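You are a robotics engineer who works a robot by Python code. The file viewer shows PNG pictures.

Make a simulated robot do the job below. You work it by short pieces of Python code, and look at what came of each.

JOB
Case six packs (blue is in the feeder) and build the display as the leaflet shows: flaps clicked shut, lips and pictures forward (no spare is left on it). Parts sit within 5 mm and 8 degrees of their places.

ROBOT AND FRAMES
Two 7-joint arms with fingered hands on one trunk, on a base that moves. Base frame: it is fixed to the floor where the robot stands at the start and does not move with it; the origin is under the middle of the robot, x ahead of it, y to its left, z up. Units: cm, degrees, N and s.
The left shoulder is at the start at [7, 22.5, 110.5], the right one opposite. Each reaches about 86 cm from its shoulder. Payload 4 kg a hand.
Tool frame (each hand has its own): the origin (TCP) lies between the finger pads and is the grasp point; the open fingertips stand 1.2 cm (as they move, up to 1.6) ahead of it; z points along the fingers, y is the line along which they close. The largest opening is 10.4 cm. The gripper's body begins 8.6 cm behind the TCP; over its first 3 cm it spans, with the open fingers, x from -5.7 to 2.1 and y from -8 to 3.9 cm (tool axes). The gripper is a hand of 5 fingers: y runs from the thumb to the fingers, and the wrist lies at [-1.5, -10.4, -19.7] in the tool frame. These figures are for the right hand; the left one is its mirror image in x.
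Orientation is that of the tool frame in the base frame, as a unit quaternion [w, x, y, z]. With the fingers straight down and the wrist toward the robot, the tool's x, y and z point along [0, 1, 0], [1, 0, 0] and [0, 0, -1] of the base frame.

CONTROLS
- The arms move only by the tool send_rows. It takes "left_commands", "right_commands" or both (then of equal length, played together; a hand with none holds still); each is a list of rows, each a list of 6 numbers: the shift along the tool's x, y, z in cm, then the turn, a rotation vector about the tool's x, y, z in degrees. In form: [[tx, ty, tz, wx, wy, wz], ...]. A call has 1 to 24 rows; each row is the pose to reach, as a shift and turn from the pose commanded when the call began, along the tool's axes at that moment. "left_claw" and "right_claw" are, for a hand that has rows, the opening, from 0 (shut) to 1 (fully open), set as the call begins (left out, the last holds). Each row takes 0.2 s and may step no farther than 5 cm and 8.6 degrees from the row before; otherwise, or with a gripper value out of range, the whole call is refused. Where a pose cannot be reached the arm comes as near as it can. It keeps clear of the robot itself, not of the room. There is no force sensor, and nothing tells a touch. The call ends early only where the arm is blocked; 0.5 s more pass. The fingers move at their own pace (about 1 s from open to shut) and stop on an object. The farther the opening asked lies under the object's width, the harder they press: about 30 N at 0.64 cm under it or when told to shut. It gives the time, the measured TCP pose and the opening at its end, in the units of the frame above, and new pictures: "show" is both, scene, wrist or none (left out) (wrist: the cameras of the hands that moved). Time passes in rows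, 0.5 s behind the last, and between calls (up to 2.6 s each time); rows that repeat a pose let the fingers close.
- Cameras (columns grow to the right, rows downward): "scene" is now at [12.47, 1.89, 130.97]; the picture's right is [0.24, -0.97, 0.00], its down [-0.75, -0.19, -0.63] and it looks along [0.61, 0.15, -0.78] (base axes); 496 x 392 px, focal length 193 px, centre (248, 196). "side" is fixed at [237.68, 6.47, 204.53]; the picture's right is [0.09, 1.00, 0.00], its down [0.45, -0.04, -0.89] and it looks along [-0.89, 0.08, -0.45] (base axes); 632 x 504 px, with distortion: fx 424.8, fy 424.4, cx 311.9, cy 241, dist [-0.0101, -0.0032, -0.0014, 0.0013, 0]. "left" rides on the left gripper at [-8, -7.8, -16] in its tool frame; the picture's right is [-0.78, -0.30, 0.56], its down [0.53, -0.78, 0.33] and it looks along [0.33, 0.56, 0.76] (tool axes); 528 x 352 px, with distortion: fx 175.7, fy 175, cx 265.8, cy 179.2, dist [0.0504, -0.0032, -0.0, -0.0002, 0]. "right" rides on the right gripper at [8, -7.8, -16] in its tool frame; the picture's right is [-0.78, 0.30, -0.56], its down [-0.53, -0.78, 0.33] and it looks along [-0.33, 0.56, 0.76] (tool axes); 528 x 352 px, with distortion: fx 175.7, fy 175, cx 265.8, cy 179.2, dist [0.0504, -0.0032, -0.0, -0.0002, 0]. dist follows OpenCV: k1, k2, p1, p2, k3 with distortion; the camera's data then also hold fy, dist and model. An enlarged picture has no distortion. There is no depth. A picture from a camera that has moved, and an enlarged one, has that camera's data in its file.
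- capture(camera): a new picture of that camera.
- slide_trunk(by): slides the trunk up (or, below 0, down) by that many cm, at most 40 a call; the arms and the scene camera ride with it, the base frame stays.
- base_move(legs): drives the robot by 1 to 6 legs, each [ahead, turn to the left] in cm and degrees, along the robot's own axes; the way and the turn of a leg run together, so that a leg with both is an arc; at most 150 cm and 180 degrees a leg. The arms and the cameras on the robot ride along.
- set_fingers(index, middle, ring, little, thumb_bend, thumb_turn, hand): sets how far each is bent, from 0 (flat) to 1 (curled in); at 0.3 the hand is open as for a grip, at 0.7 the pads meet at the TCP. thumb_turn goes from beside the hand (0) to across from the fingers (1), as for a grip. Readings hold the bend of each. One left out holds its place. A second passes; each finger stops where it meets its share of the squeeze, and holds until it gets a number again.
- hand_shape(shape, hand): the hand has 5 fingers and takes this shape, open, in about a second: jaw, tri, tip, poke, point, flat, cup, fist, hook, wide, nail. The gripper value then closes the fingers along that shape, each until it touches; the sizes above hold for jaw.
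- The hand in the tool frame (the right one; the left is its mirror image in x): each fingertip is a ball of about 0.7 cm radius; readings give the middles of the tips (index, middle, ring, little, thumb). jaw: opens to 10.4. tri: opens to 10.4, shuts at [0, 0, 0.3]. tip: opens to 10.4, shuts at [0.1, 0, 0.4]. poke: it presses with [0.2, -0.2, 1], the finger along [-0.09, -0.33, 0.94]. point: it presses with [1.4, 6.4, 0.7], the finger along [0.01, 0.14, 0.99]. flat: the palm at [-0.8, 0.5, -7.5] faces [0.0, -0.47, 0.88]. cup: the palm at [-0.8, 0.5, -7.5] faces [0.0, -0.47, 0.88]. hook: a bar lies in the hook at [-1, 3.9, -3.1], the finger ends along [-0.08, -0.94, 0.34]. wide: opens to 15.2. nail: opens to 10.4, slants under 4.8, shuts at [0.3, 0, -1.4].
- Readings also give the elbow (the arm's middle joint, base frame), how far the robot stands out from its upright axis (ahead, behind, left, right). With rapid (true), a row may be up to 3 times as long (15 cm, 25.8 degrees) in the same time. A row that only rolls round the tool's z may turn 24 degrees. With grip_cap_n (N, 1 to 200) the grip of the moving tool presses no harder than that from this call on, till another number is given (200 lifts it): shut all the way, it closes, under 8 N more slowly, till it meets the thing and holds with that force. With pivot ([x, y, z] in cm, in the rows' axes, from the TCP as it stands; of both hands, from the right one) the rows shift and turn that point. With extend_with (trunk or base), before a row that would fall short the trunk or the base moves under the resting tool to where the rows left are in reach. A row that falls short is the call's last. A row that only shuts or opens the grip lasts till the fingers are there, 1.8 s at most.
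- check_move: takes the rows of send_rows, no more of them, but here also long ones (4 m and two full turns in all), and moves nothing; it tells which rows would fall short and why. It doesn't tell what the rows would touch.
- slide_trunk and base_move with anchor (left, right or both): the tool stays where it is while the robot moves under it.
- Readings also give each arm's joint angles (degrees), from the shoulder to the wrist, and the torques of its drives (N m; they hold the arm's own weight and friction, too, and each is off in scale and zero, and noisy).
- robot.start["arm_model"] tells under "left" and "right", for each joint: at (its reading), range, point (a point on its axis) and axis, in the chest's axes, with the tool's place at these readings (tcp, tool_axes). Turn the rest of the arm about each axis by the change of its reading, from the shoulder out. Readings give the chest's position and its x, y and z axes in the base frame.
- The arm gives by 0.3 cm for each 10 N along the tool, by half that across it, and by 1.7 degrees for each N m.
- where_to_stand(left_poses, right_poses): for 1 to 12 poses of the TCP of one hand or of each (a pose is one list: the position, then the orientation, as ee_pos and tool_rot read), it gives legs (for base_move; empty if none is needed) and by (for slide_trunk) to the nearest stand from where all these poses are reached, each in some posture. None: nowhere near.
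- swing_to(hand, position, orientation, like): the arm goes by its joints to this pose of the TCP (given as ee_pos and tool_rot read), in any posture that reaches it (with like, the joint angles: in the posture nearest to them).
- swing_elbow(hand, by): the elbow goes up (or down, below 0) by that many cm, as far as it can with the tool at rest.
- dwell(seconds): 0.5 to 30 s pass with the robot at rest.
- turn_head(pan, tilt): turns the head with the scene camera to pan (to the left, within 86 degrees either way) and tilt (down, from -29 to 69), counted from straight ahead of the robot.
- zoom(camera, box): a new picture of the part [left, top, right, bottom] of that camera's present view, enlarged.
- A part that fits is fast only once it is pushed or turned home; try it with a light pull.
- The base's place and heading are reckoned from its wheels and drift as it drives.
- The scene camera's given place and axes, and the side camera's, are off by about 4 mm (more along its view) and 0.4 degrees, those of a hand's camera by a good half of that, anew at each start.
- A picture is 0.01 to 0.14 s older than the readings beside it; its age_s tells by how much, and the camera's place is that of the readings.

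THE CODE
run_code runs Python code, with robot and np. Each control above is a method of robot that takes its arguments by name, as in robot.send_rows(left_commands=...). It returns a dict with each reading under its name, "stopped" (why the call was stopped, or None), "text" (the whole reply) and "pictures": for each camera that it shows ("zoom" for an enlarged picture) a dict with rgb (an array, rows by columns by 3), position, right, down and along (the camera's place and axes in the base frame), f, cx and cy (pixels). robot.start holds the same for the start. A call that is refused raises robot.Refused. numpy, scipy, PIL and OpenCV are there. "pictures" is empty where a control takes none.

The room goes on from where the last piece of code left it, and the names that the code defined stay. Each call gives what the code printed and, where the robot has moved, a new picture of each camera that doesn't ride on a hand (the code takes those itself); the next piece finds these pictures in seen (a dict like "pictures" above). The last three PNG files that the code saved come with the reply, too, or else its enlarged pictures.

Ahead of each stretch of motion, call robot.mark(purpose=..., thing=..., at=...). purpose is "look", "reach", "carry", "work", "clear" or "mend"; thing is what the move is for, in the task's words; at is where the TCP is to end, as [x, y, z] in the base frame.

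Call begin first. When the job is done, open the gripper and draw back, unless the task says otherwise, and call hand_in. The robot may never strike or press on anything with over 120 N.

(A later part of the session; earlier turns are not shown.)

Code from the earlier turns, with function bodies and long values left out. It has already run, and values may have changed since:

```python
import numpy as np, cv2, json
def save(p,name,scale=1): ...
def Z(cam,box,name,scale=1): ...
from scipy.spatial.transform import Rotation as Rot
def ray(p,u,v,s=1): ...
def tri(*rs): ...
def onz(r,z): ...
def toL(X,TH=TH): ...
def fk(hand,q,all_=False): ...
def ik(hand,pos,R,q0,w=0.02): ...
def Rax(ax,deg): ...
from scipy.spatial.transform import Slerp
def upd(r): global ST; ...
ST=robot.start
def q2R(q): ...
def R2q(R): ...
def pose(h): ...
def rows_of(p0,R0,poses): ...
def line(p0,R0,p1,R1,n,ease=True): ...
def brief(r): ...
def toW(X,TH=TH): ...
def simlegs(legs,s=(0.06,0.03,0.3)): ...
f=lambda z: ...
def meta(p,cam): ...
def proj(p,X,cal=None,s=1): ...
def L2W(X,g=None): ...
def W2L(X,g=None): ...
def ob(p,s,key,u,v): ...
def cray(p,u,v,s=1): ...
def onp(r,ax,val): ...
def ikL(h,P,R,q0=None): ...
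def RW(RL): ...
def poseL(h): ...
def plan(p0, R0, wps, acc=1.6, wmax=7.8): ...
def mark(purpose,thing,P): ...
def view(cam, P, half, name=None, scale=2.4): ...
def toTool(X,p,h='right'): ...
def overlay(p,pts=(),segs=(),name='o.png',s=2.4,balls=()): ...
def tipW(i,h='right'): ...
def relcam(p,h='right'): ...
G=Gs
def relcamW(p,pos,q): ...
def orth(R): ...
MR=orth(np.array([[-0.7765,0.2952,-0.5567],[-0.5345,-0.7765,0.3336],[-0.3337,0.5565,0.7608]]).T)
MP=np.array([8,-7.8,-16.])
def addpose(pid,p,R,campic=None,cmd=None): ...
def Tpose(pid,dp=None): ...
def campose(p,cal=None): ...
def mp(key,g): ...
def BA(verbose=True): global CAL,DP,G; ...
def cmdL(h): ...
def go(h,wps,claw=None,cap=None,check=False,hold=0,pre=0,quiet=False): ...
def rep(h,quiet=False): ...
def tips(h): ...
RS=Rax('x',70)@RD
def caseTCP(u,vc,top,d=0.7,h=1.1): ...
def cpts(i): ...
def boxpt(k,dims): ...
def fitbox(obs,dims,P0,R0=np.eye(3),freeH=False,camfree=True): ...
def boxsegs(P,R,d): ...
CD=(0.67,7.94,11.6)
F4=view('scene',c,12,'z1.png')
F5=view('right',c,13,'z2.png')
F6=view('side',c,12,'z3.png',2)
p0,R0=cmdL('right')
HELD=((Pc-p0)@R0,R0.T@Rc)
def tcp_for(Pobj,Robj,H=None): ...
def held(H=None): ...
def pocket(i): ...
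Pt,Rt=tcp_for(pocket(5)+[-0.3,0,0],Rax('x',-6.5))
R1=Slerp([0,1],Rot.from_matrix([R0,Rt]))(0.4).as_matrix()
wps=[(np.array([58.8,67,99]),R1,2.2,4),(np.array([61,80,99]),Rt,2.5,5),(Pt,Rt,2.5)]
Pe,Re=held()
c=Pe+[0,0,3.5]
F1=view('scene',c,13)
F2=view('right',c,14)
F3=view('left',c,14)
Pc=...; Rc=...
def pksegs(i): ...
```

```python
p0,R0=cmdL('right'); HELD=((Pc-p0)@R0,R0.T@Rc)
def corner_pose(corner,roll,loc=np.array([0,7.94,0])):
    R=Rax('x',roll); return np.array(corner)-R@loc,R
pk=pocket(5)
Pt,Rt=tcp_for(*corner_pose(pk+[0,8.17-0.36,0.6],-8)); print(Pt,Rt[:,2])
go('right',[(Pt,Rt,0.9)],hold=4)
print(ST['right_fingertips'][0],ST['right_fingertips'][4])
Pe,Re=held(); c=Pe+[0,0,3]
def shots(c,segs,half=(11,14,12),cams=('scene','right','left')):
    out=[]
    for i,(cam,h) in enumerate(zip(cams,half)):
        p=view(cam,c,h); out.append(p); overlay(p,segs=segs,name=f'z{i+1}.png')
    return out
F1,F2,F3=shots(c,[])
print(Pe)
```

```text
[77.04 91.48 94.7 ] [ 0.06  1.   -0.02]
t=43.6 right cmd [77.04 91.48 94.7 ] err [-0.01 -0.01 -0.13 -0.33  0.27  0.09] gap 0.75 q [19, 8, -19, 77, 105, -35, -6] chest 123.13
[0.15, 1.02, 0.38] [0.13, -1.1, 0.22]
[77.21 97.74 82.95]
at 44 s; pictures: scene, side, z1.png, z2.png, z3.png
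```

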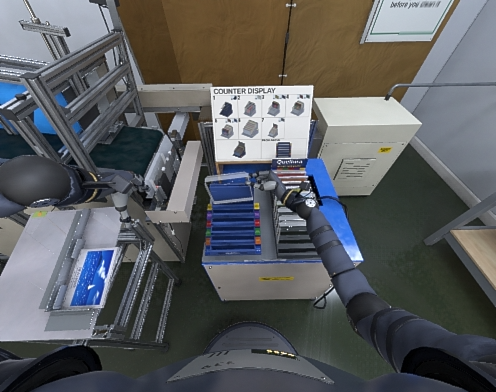

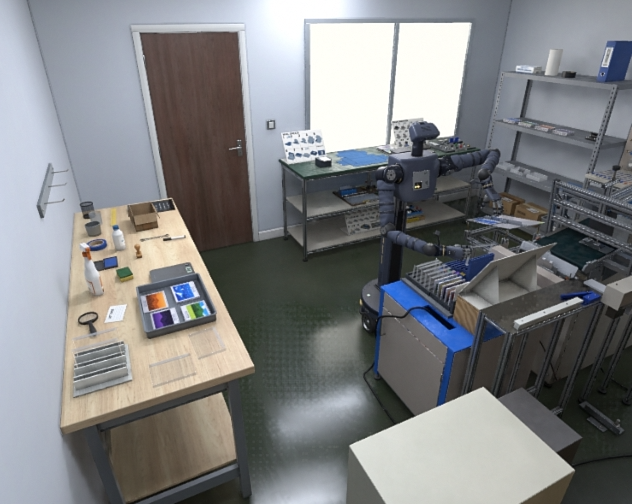

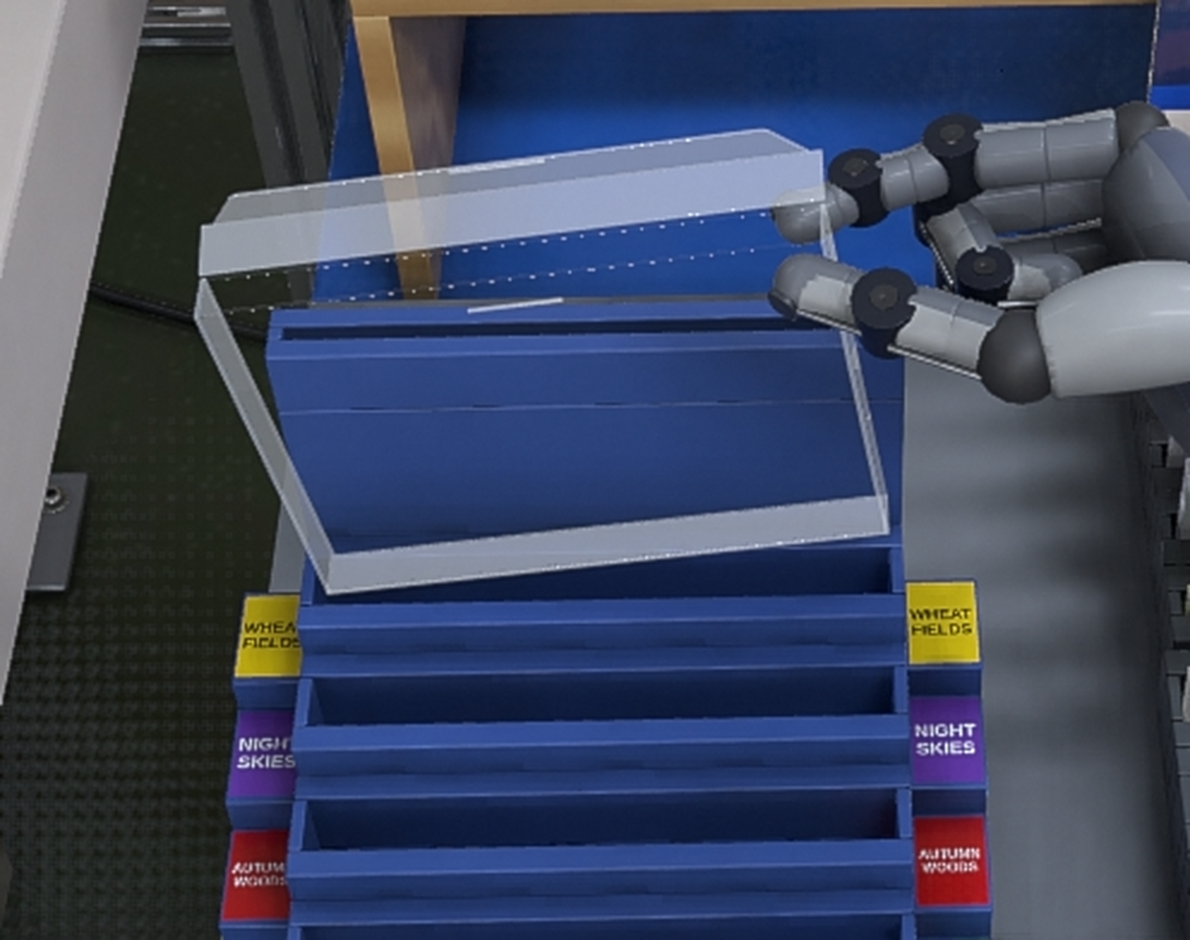

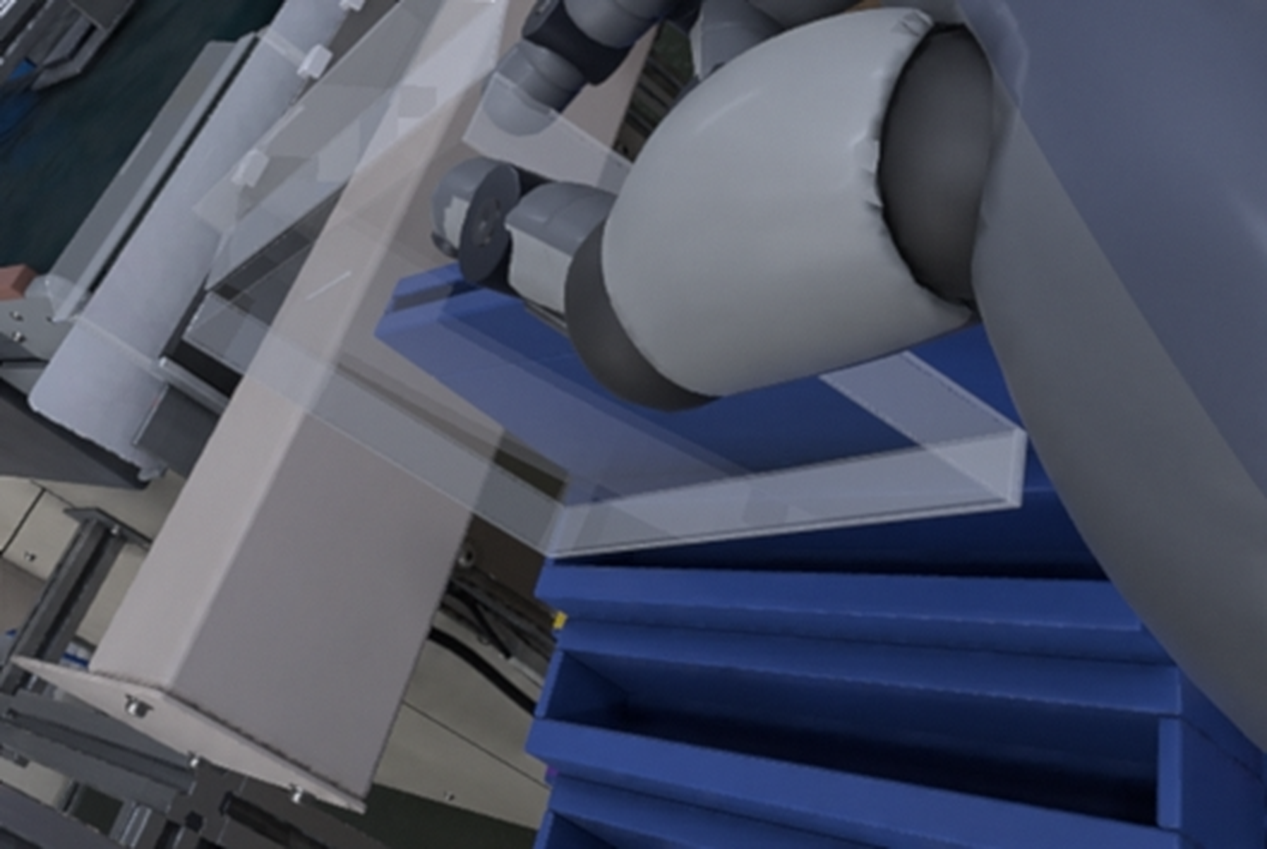

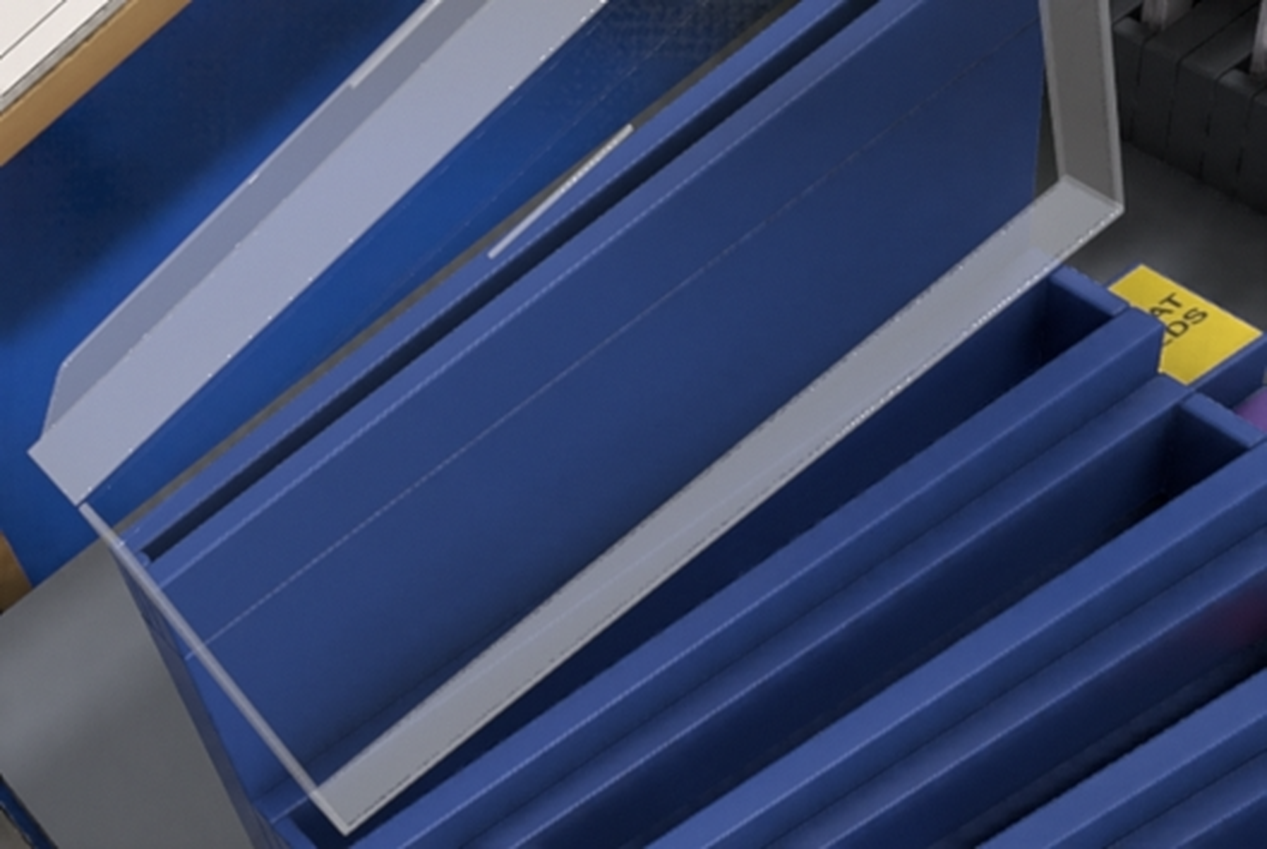

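```python
Pc,Rc=fitbox([(F1,2.4,{'tBL':(199,278),'tFL':(195,314),'tBR':(826,202),'bFL':(326,594),'bBL':(331,555),'bFR':(889,533),'bBR':(886,494)}),
 (F2,2.4,{'bFL':(548,557),'bBL':(559,507),'bFR':(1020,507),'bBR':(1027,430),'tFR':(463,140)}),
 (F3,2.4,{'bFL':(346,836),'bBL':(309,794),'bFR':(1125,211),'bBR':(1063,175),'tBL':(78,505)})],CD,Pe,freeH=True)
print(Rot.from_matrix(Rc).as_euler('xyz',degrees=True))
print('corners rel pocket',Pc+Rc@[0,7.94,0]-pk,Pc+Rc@[0,-7.94,0]-pk)
print([onp(cray(F1,*uv,2.4),2,pk[2])-pk for uv in [(312,605),(891,594),(889,547)]])
print([onp(cray(F3,*uv,2.4),2,pk[2])-pk for uv in [(1051,277),(1113,315),(273,822)]])
```

```text
bottom [77.   97.61 82.9 ] rot [-8.13 -0.44 -0.03] H 11.62 sd [0.03 0.01 0.03 0.1  0.22 0.11 0.05] res [0, 0, -2, 2, -1, 0, 0, 0, 0, 0, 0, 0, 0, 1, 0, 0, 2, 0, -1, 0, -1, 1, 0, -1, 0, -2, 1, 0, -2, -1, 0, 1, 1, -1]
[-8.13 -0.44  0.  ]
corners rel pocket [-0.2   7.68  0.53] [-0.22 -8.04  2.78]
[array([-0.86,  8.16,  0.  ]), array([-0.87, -8.15,  0.  ]), array([ 0.81, -8.15,  0.  ])]
[array([ 0.71, -8.2 ,  0.  ]), array([-0.83, -8.18,  0.  ]), array([0.81, 8.51, 0.  ])]
at 44 s; pictures: none, as the robot has not moved
```

```python
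p0,R0=cmdL('right'); HELD=((Pc-p0)@R0,R0.T@Rc)
d=np.array([0.18,0.17,0])
go('right',[(p0+d+[0,0,-0.15],R0,0.3),(p0+d+[0,0,-2.9],R0,0.5)])
Pe,Re=held(); c=Pe+[0,0,4]
F1,F2,F3=shots(c,boxsegs(Pe,Re,CD),cams=('scene','side','left'))
```

```text
t=45.3 right cmd [77.22 91.65 91.8 ] err [ 0.09 -0.05 -0.17 -0.36  0.45  0.26] gap 0.74 q [19, 6, -16, 70, 108, -39, -14] chest 123.13
at 45 s; pictures: scene, side, z1.png, z2.png, z3.png
```

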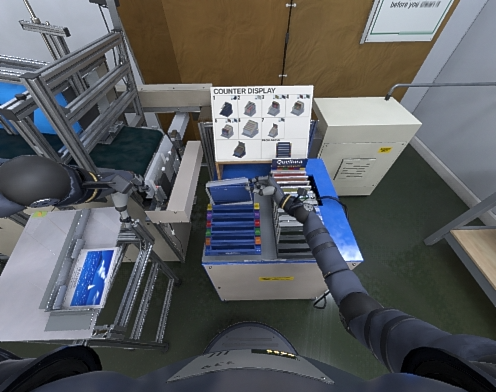

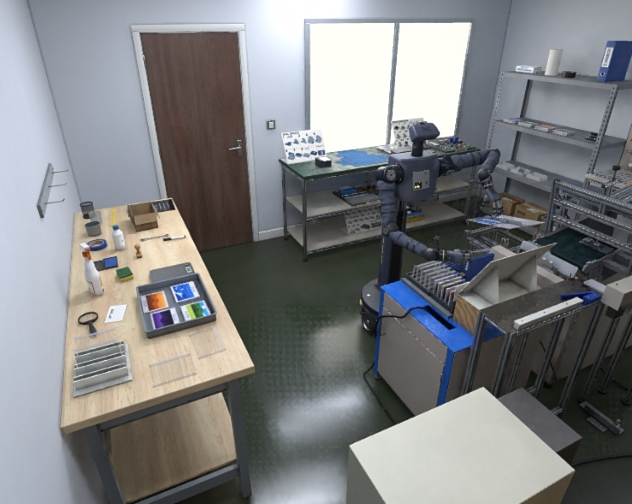

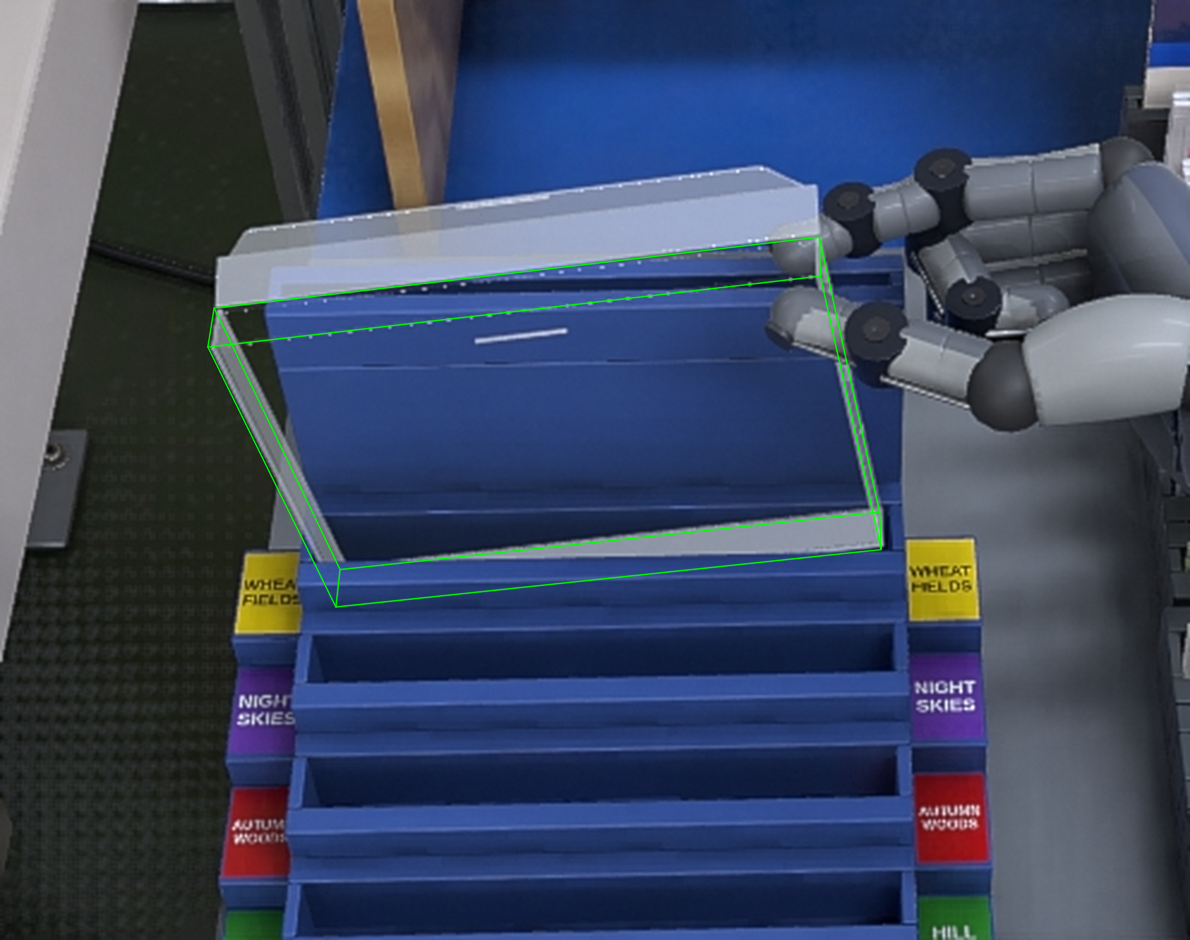

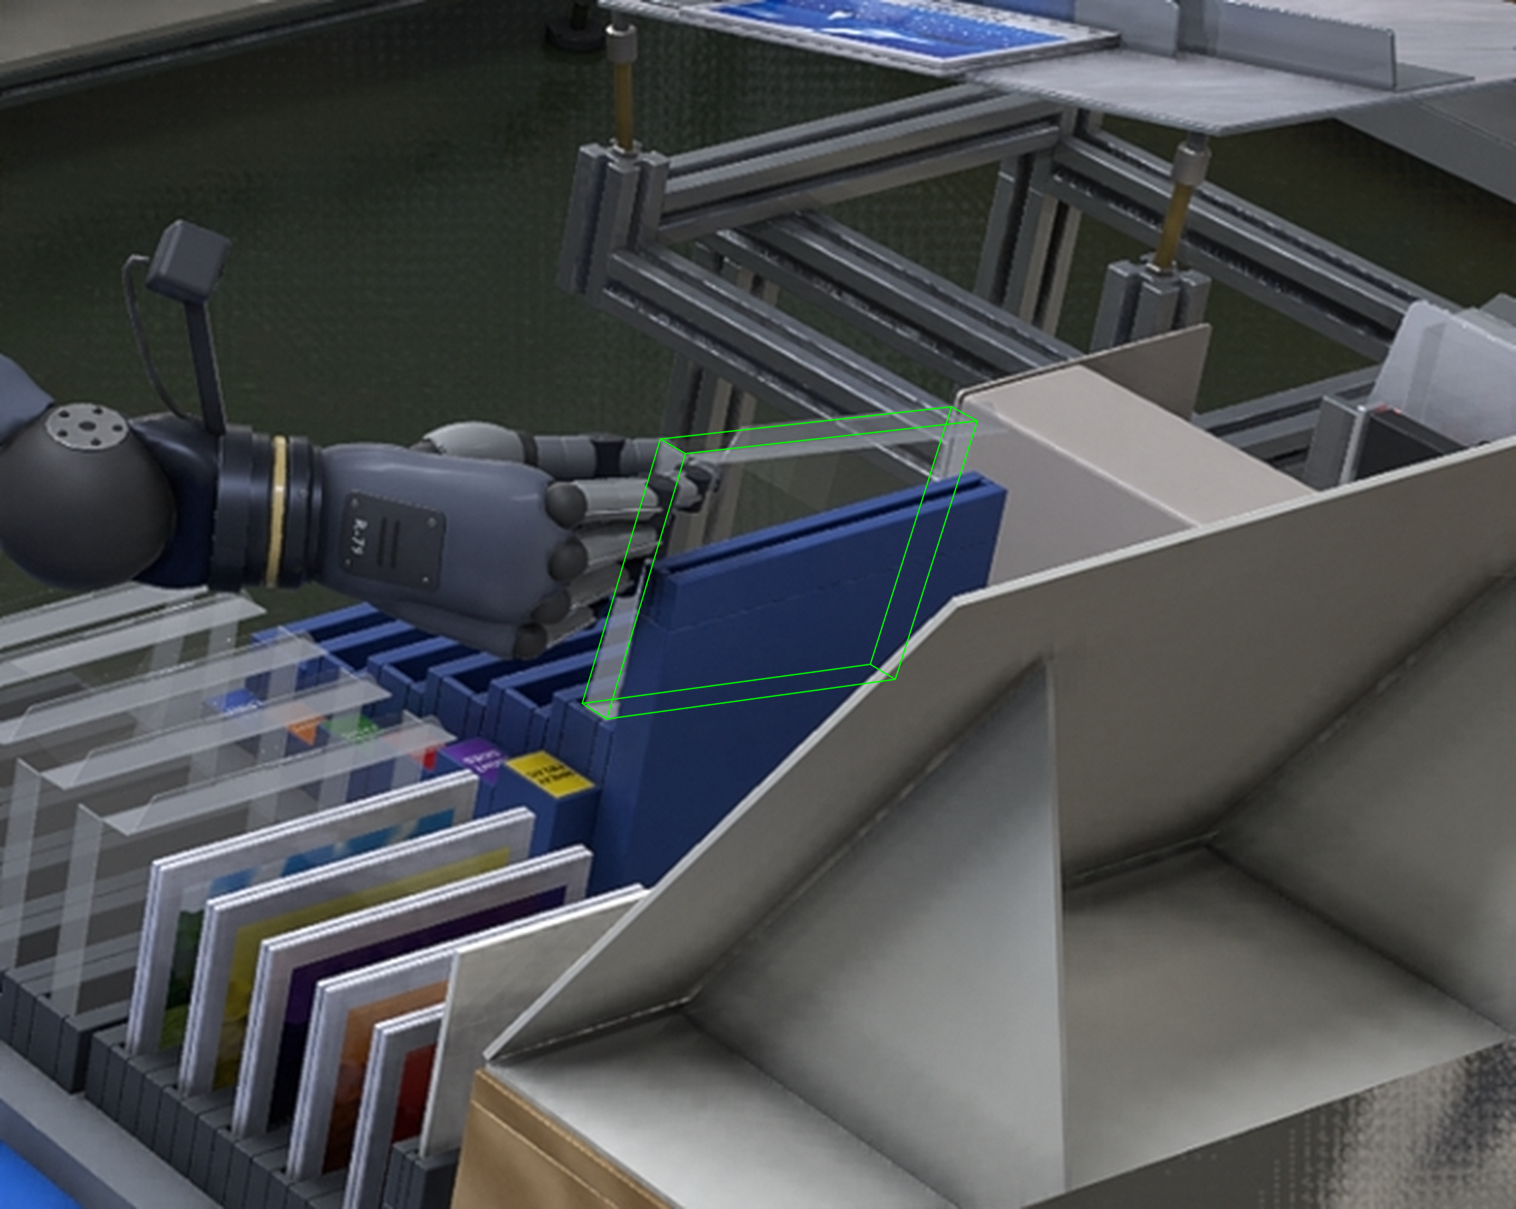

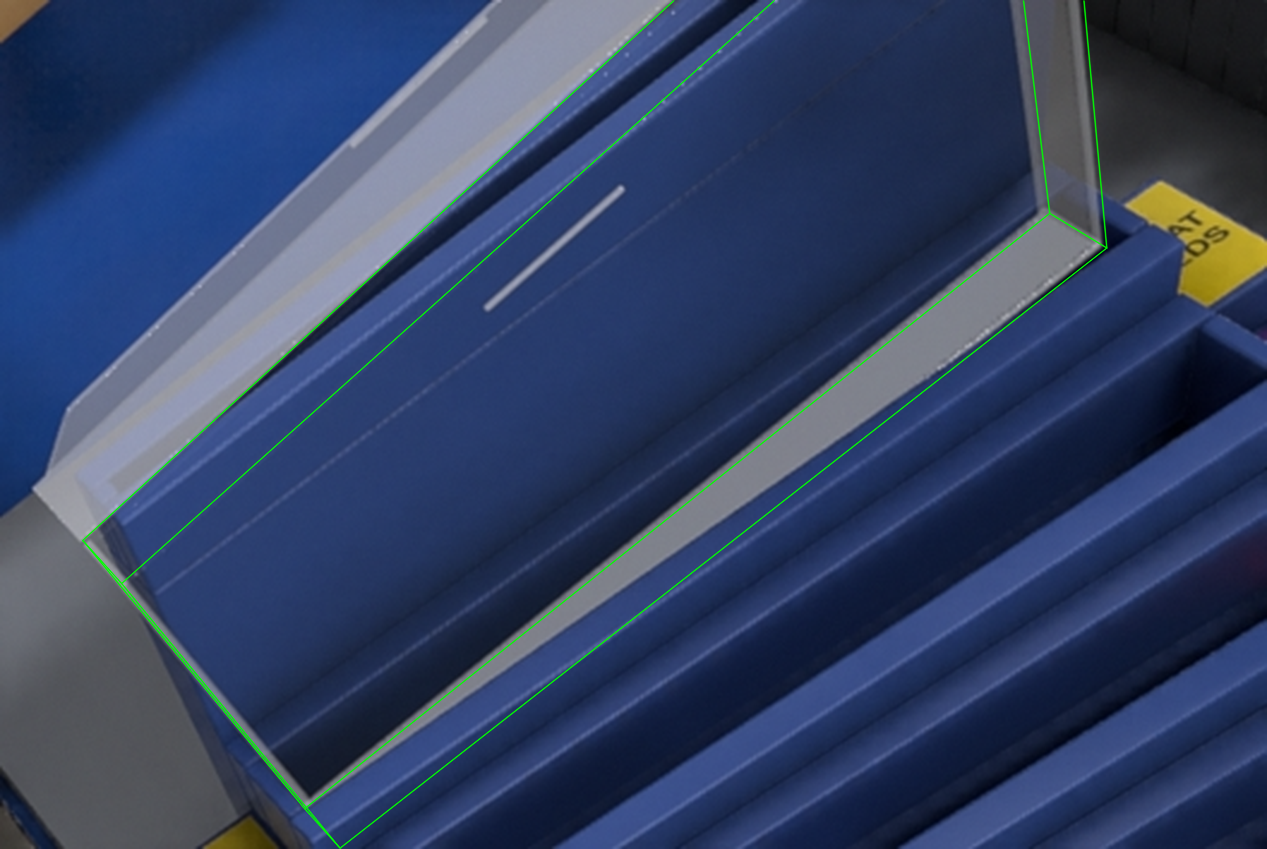

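```python
p0,R0=cmdL('right'); pin_t=np.array([0.14,0,0.3]); Pe,Re=held()
pin_c=(p0+R0@pin_t-Pe)@Re; print(pin_c)
wps=[]
for f in (0.25,0.5,0.75,1.0):
    Po,Ro=corner_pose(pk+[-0.02,7.86+0.06*f,-2.55],-8*(1-f)); R=Rax('x',-12*f)@R0
    wps.append((Po+Ro@pin_c-R@pin_t,R,0.9))
print([w[0] for w in wps])
go('right',wps)
Pe,Re=pk+[0,0,-2.6],np.eye(3); c=Pe+[0,0,6]
F1,F2,F3=shots(c,boxsegs(Pe,Re,CD),cams=('scene','side','left'))
```

```text
[ 0.13 -7.46 10.98]
[array([77.32, 91.19, 91.11]), array([77.32, 90.77, 90.62]), array([77.32, 90.37, 90.12]), array([77.32, 89.99, 89.61])]
t=46.7 right cmd [77.32 89.99 89.61] err [ 0.11  0.01 -0.15  0.01  0.06 -0.04] gap 0.79 q [21, 12, -21, 74, 98, -35, -7] chest 123.14
at 47 s; pictures: scene, side, z1.png, z2.png, z3.png
```

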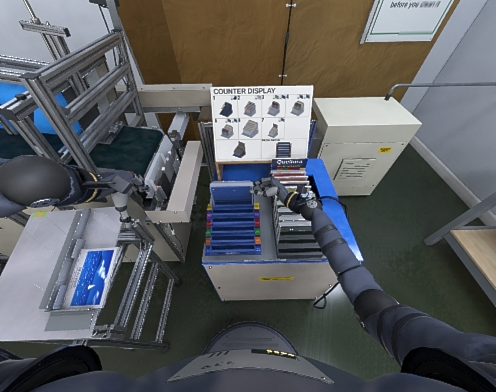

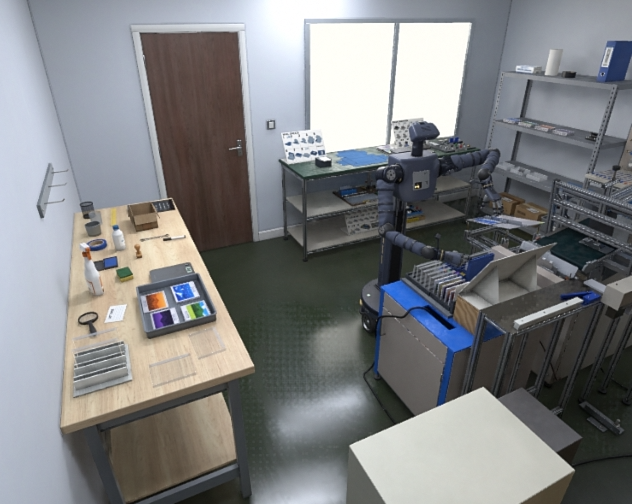

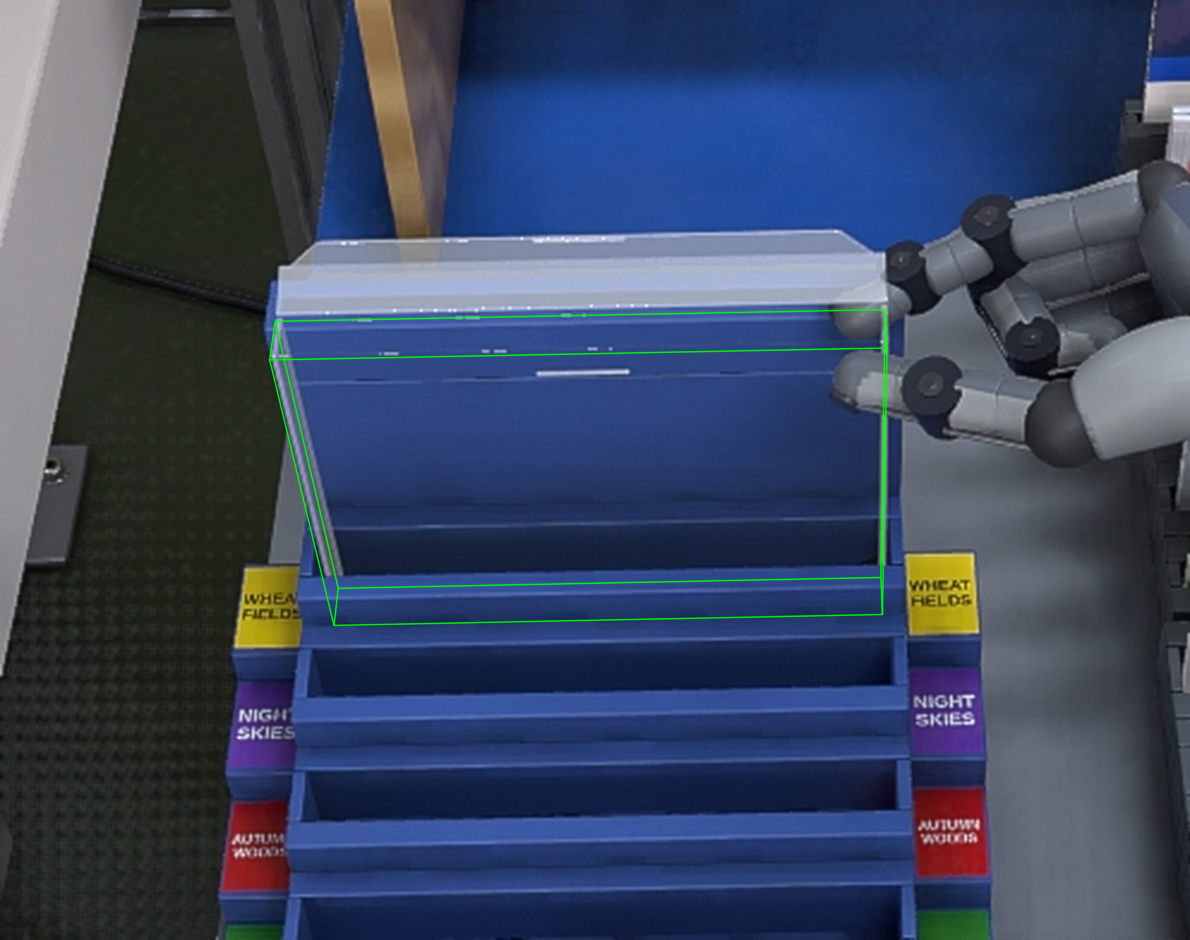

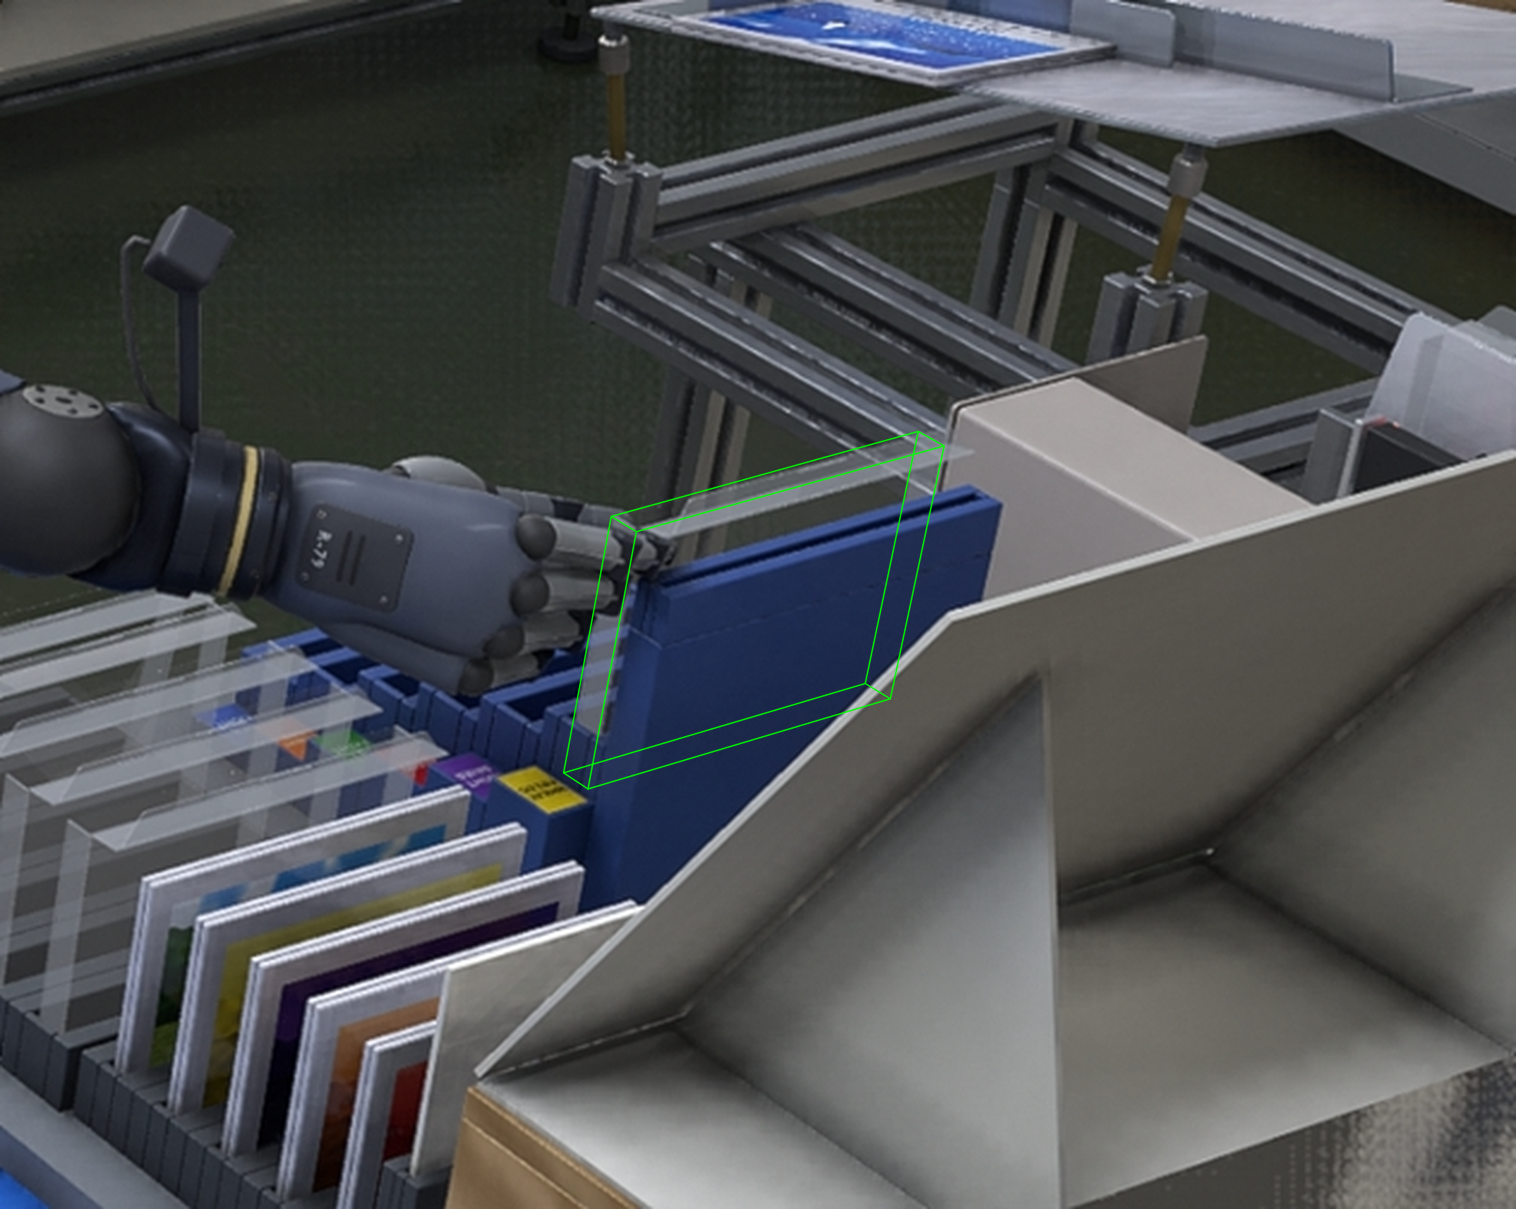

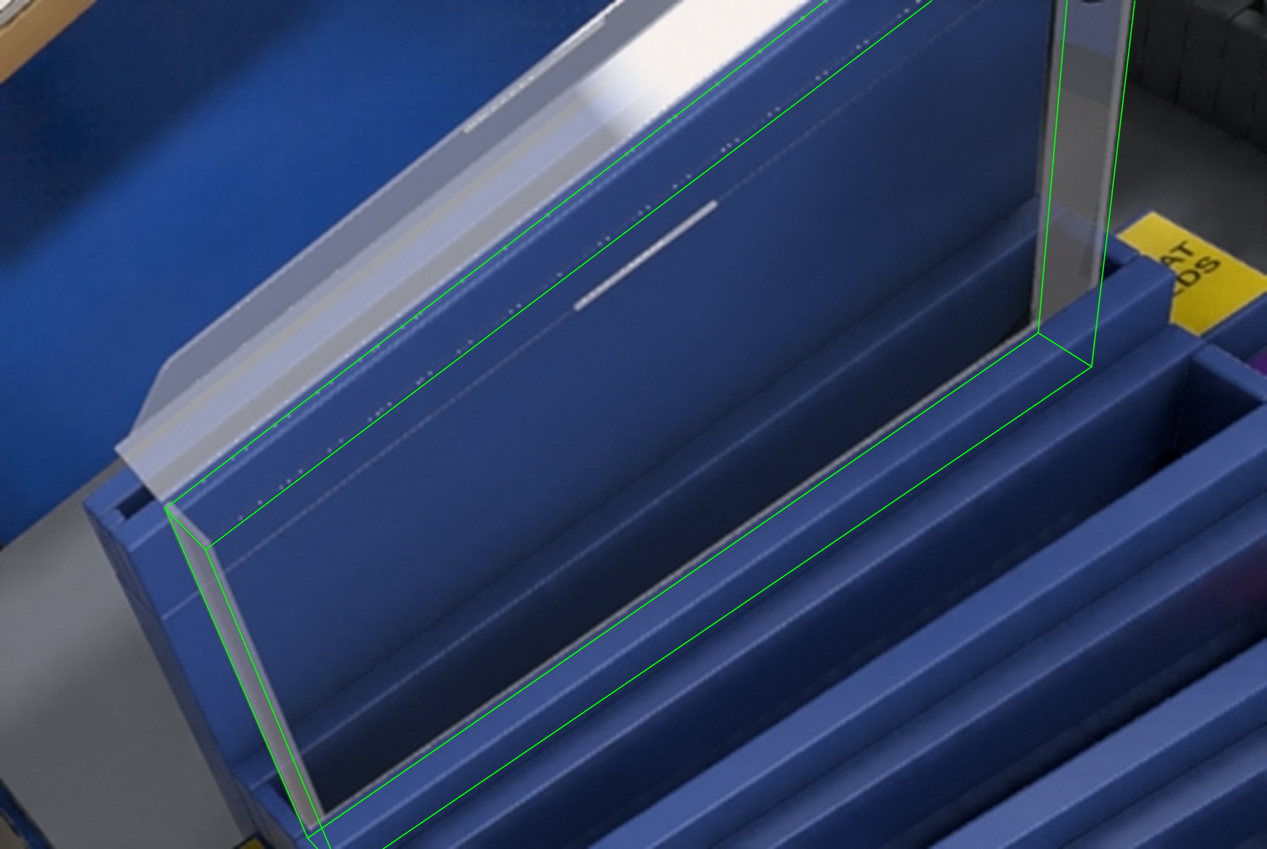

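```python
p0,R0=cmdL('right')
mark('clear','first case',p0+[0,-3,0.6])
go('right',[(p0+[0,-1.8,0.1],R0,0.7)],claw=0.2,pre=3)
g1=caseTCP(G['cu0']+G['cp']-0.03,G['cv0'],G['cz'],d=0.75,h=1.0)
pre=g1+[1.0,-2.0,0.5]
mark('reach','second case',g1)
wps=[(np.array([76,84,92.5]),RS,3.5,3),(np.array([pre[0]+0.5,pre[1]-0.8,92]),RS,4,4),(pre,RS,2.5)]
if go('right',wps,check=True): go('right',wps)
print(ST['right_fingertips'][0],ST['right_fingertips'][4])
E5=view('scene',g1,8); E6=view('right',g1,5)
for p,n in ((E5,'z1.png'),(E6,'z2.png')): overlay(p,cpts(1)+cpts(2),balls=[(t,0.7) for t in tips('right')[[0,4]]],name=n)
Pe=pk+[0,0,-2.5]
F1=view('scene',Pe+[0,0,6],11); overlay(F1,segs=boxsegs(Pe,np.eye(3),CD),name='z3.png')
```

```text
t=48.9 right cmd [77.32 88.19 89.71] err [ 0.02 -0.04 -0.12  0.05 -0.01  0.03] gap 2.3 q [20, 13, -20, 74, 100, -36, -7] chest 123.13
13 rows; every row is in reach
t=51.9 right cmd [63.77 63.03 82.97] err [ 0.18  0.11  0.16 -0.07  0.24 -0.03] gap 2.25 q [-1, 37, -1, 76, 116, -58, -17] chest 123.25
[-0.03, 1.82, 0.37] [-0.03, -1.85, 0.28]
at 52 s; pictures: scene, side, z1.png, z2.png, z3.png
```

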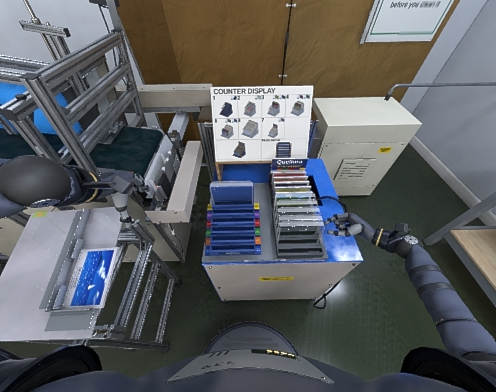

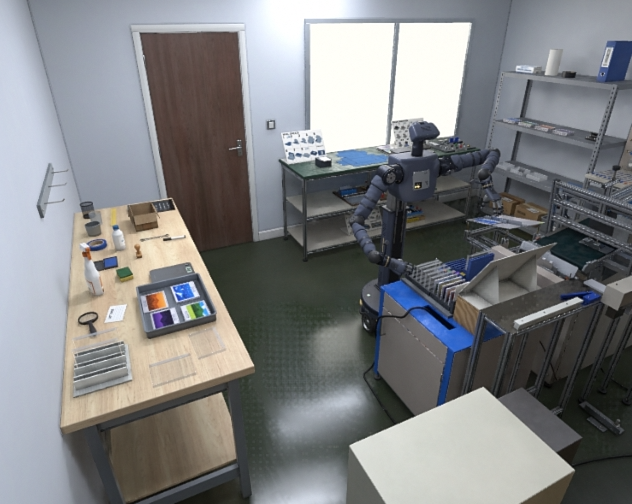

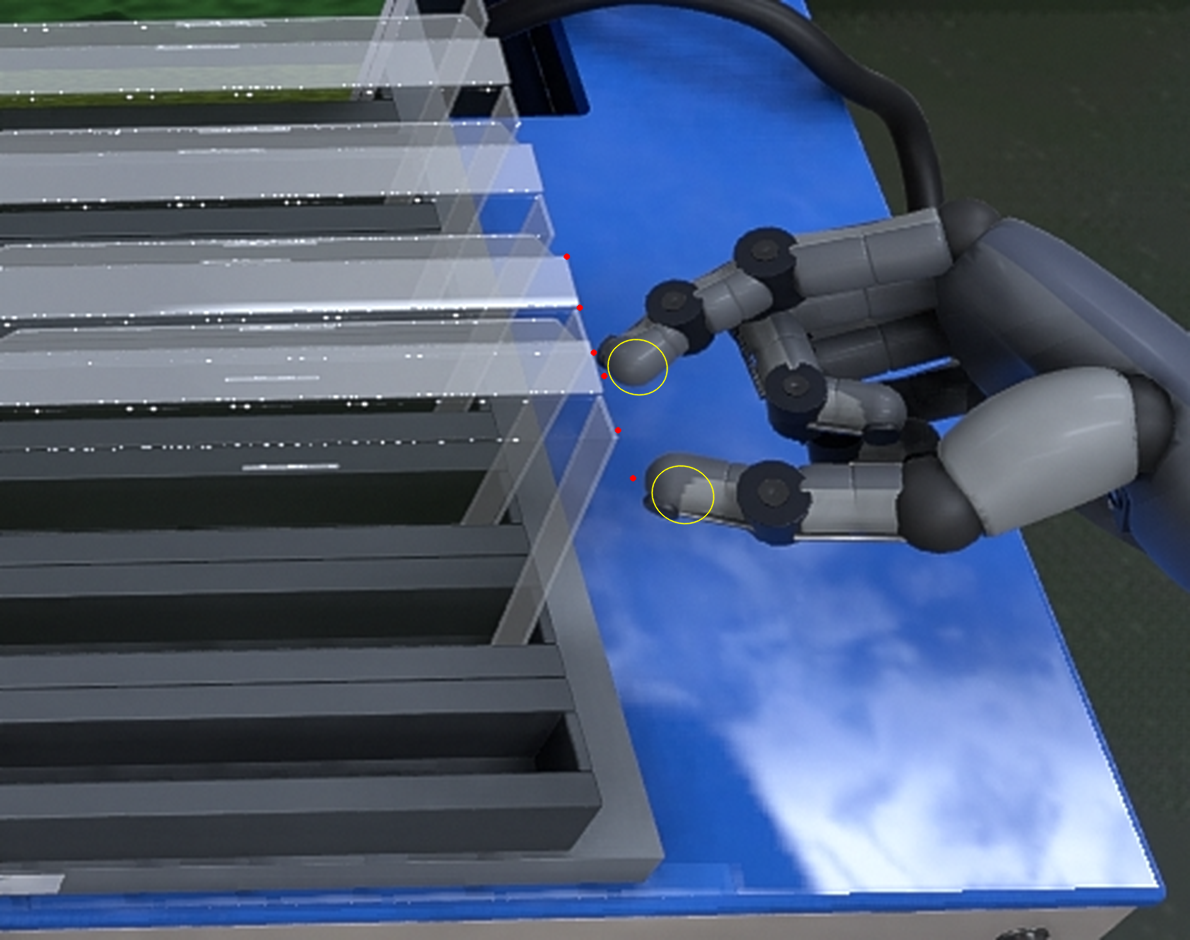

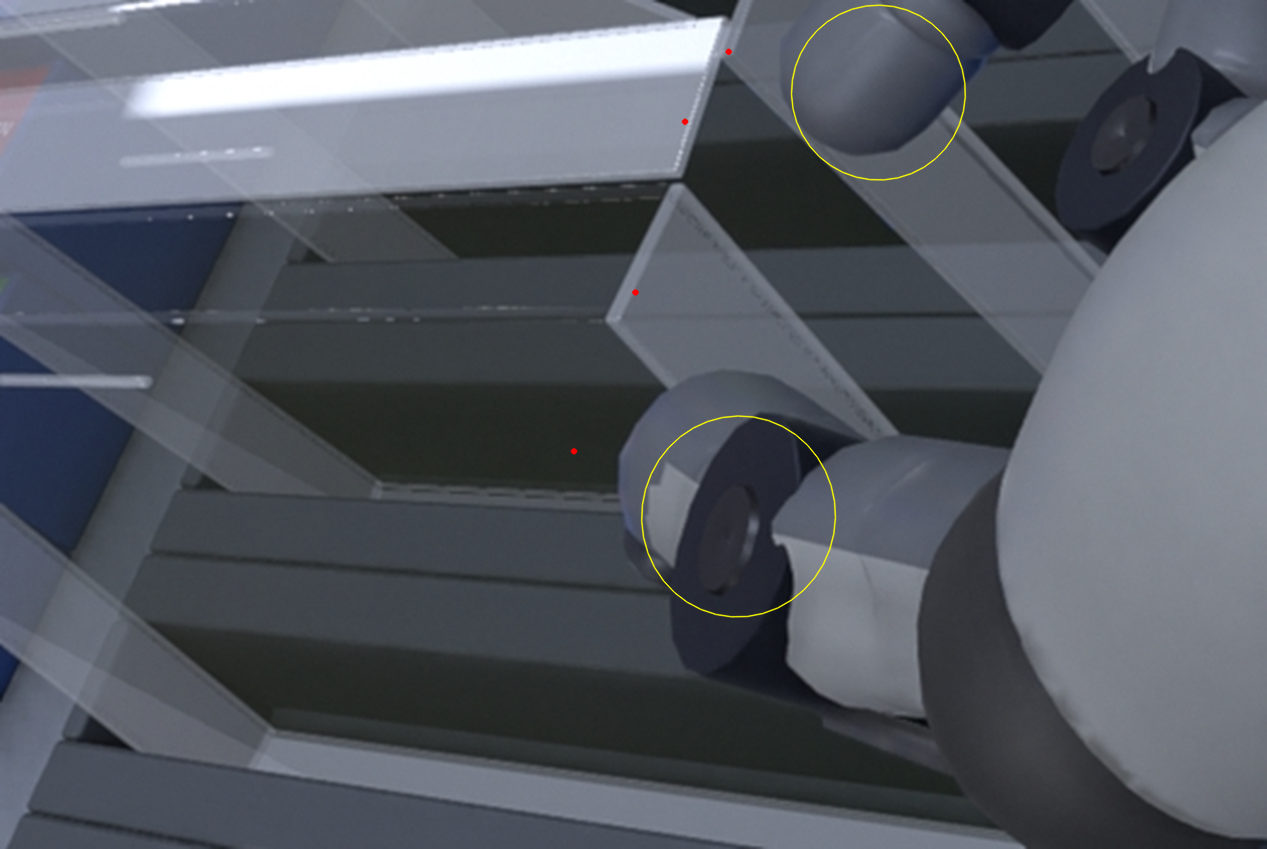

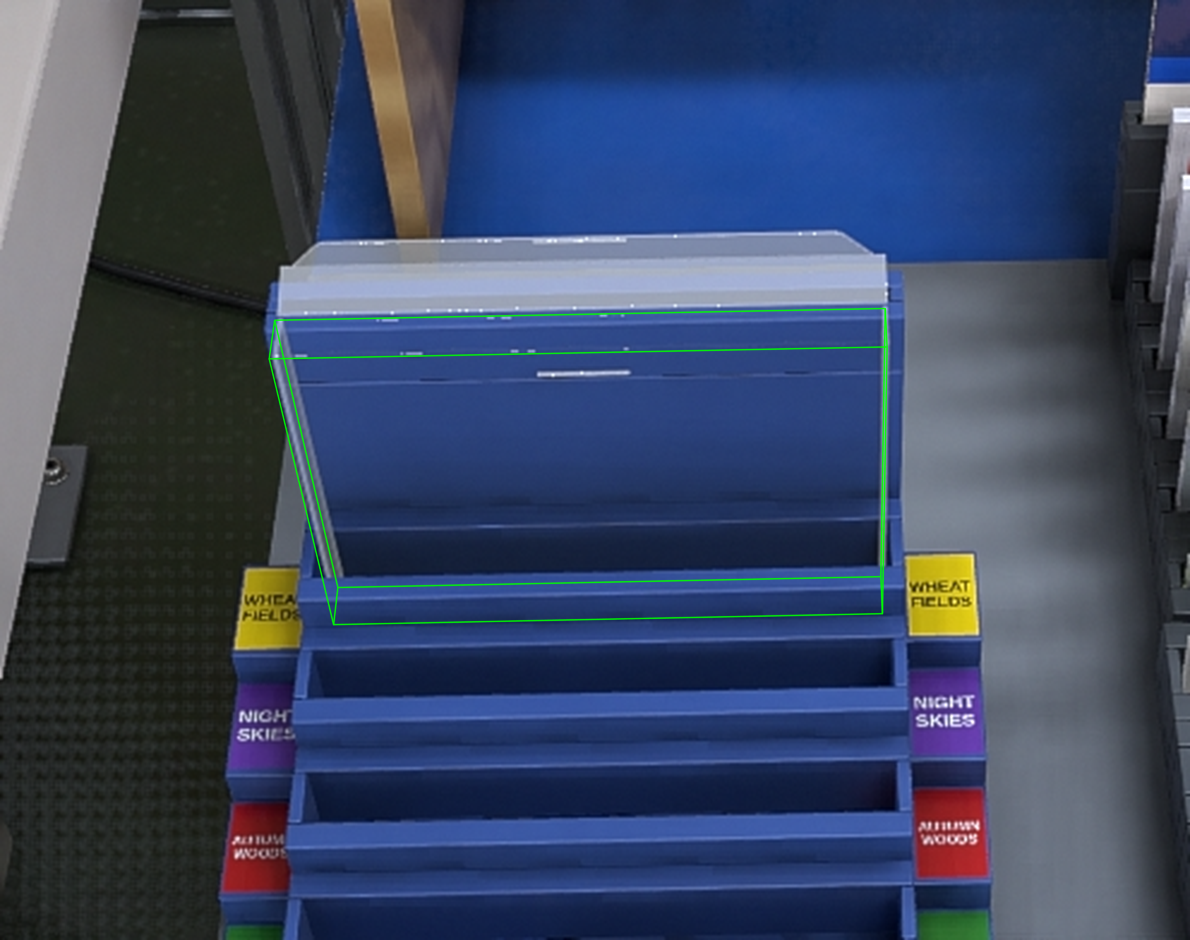

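```python
def actual(h='right'):
    p,R=poseL(h)
    if h=='right':
        cp=robot.capture(camera=h)['pictures'][h]
        Rc=Rax('z',-G['psi'])@orth(np.array([cp['right'],cp['down'],cp['along']],float).T)@MR.T
        Rm=Rot.from_matrix([R,Rc]).mean().as_matrix(); pc=W2L(cp['position'])-Rm@MP
        return (p+pc)/2,Rm
    return p,R
e=actual()[0]-cmdL('right')[0]; print(e)
e=np.array([0.15,0.08,0.12])
T=lambda u,v,z: np.array([u-1.82,v,z])-0.35*RS[:,2]-e
go('right',[(T(65.15,64.1,82.5),RS,0.6,0.2),(T(64.35,64.6,82.4),RS,0.4,0.2),(T(64.4,65.35,82.35),RS,0.4)],hold=1)
E5=view('scene',g1,8); E6=view('right',g1,5)
for p,n in ((E5,'z1.png'),(E6,'z2.png')): overlay(p,cpts(1)+cpts(2),name=n)
```

```text
[0.18 0.11 0.16]
t=53.3 right cmd [62.43 64.94 82.35] err [-0.    0.02  0.04 -0.37  0.22 -0.08] gap 2.25 q [-4, 36, -1, 80, 115, -56, -17] chest 123.25
at 54 s; pictures: scene, side, z1.png, z2.png
```

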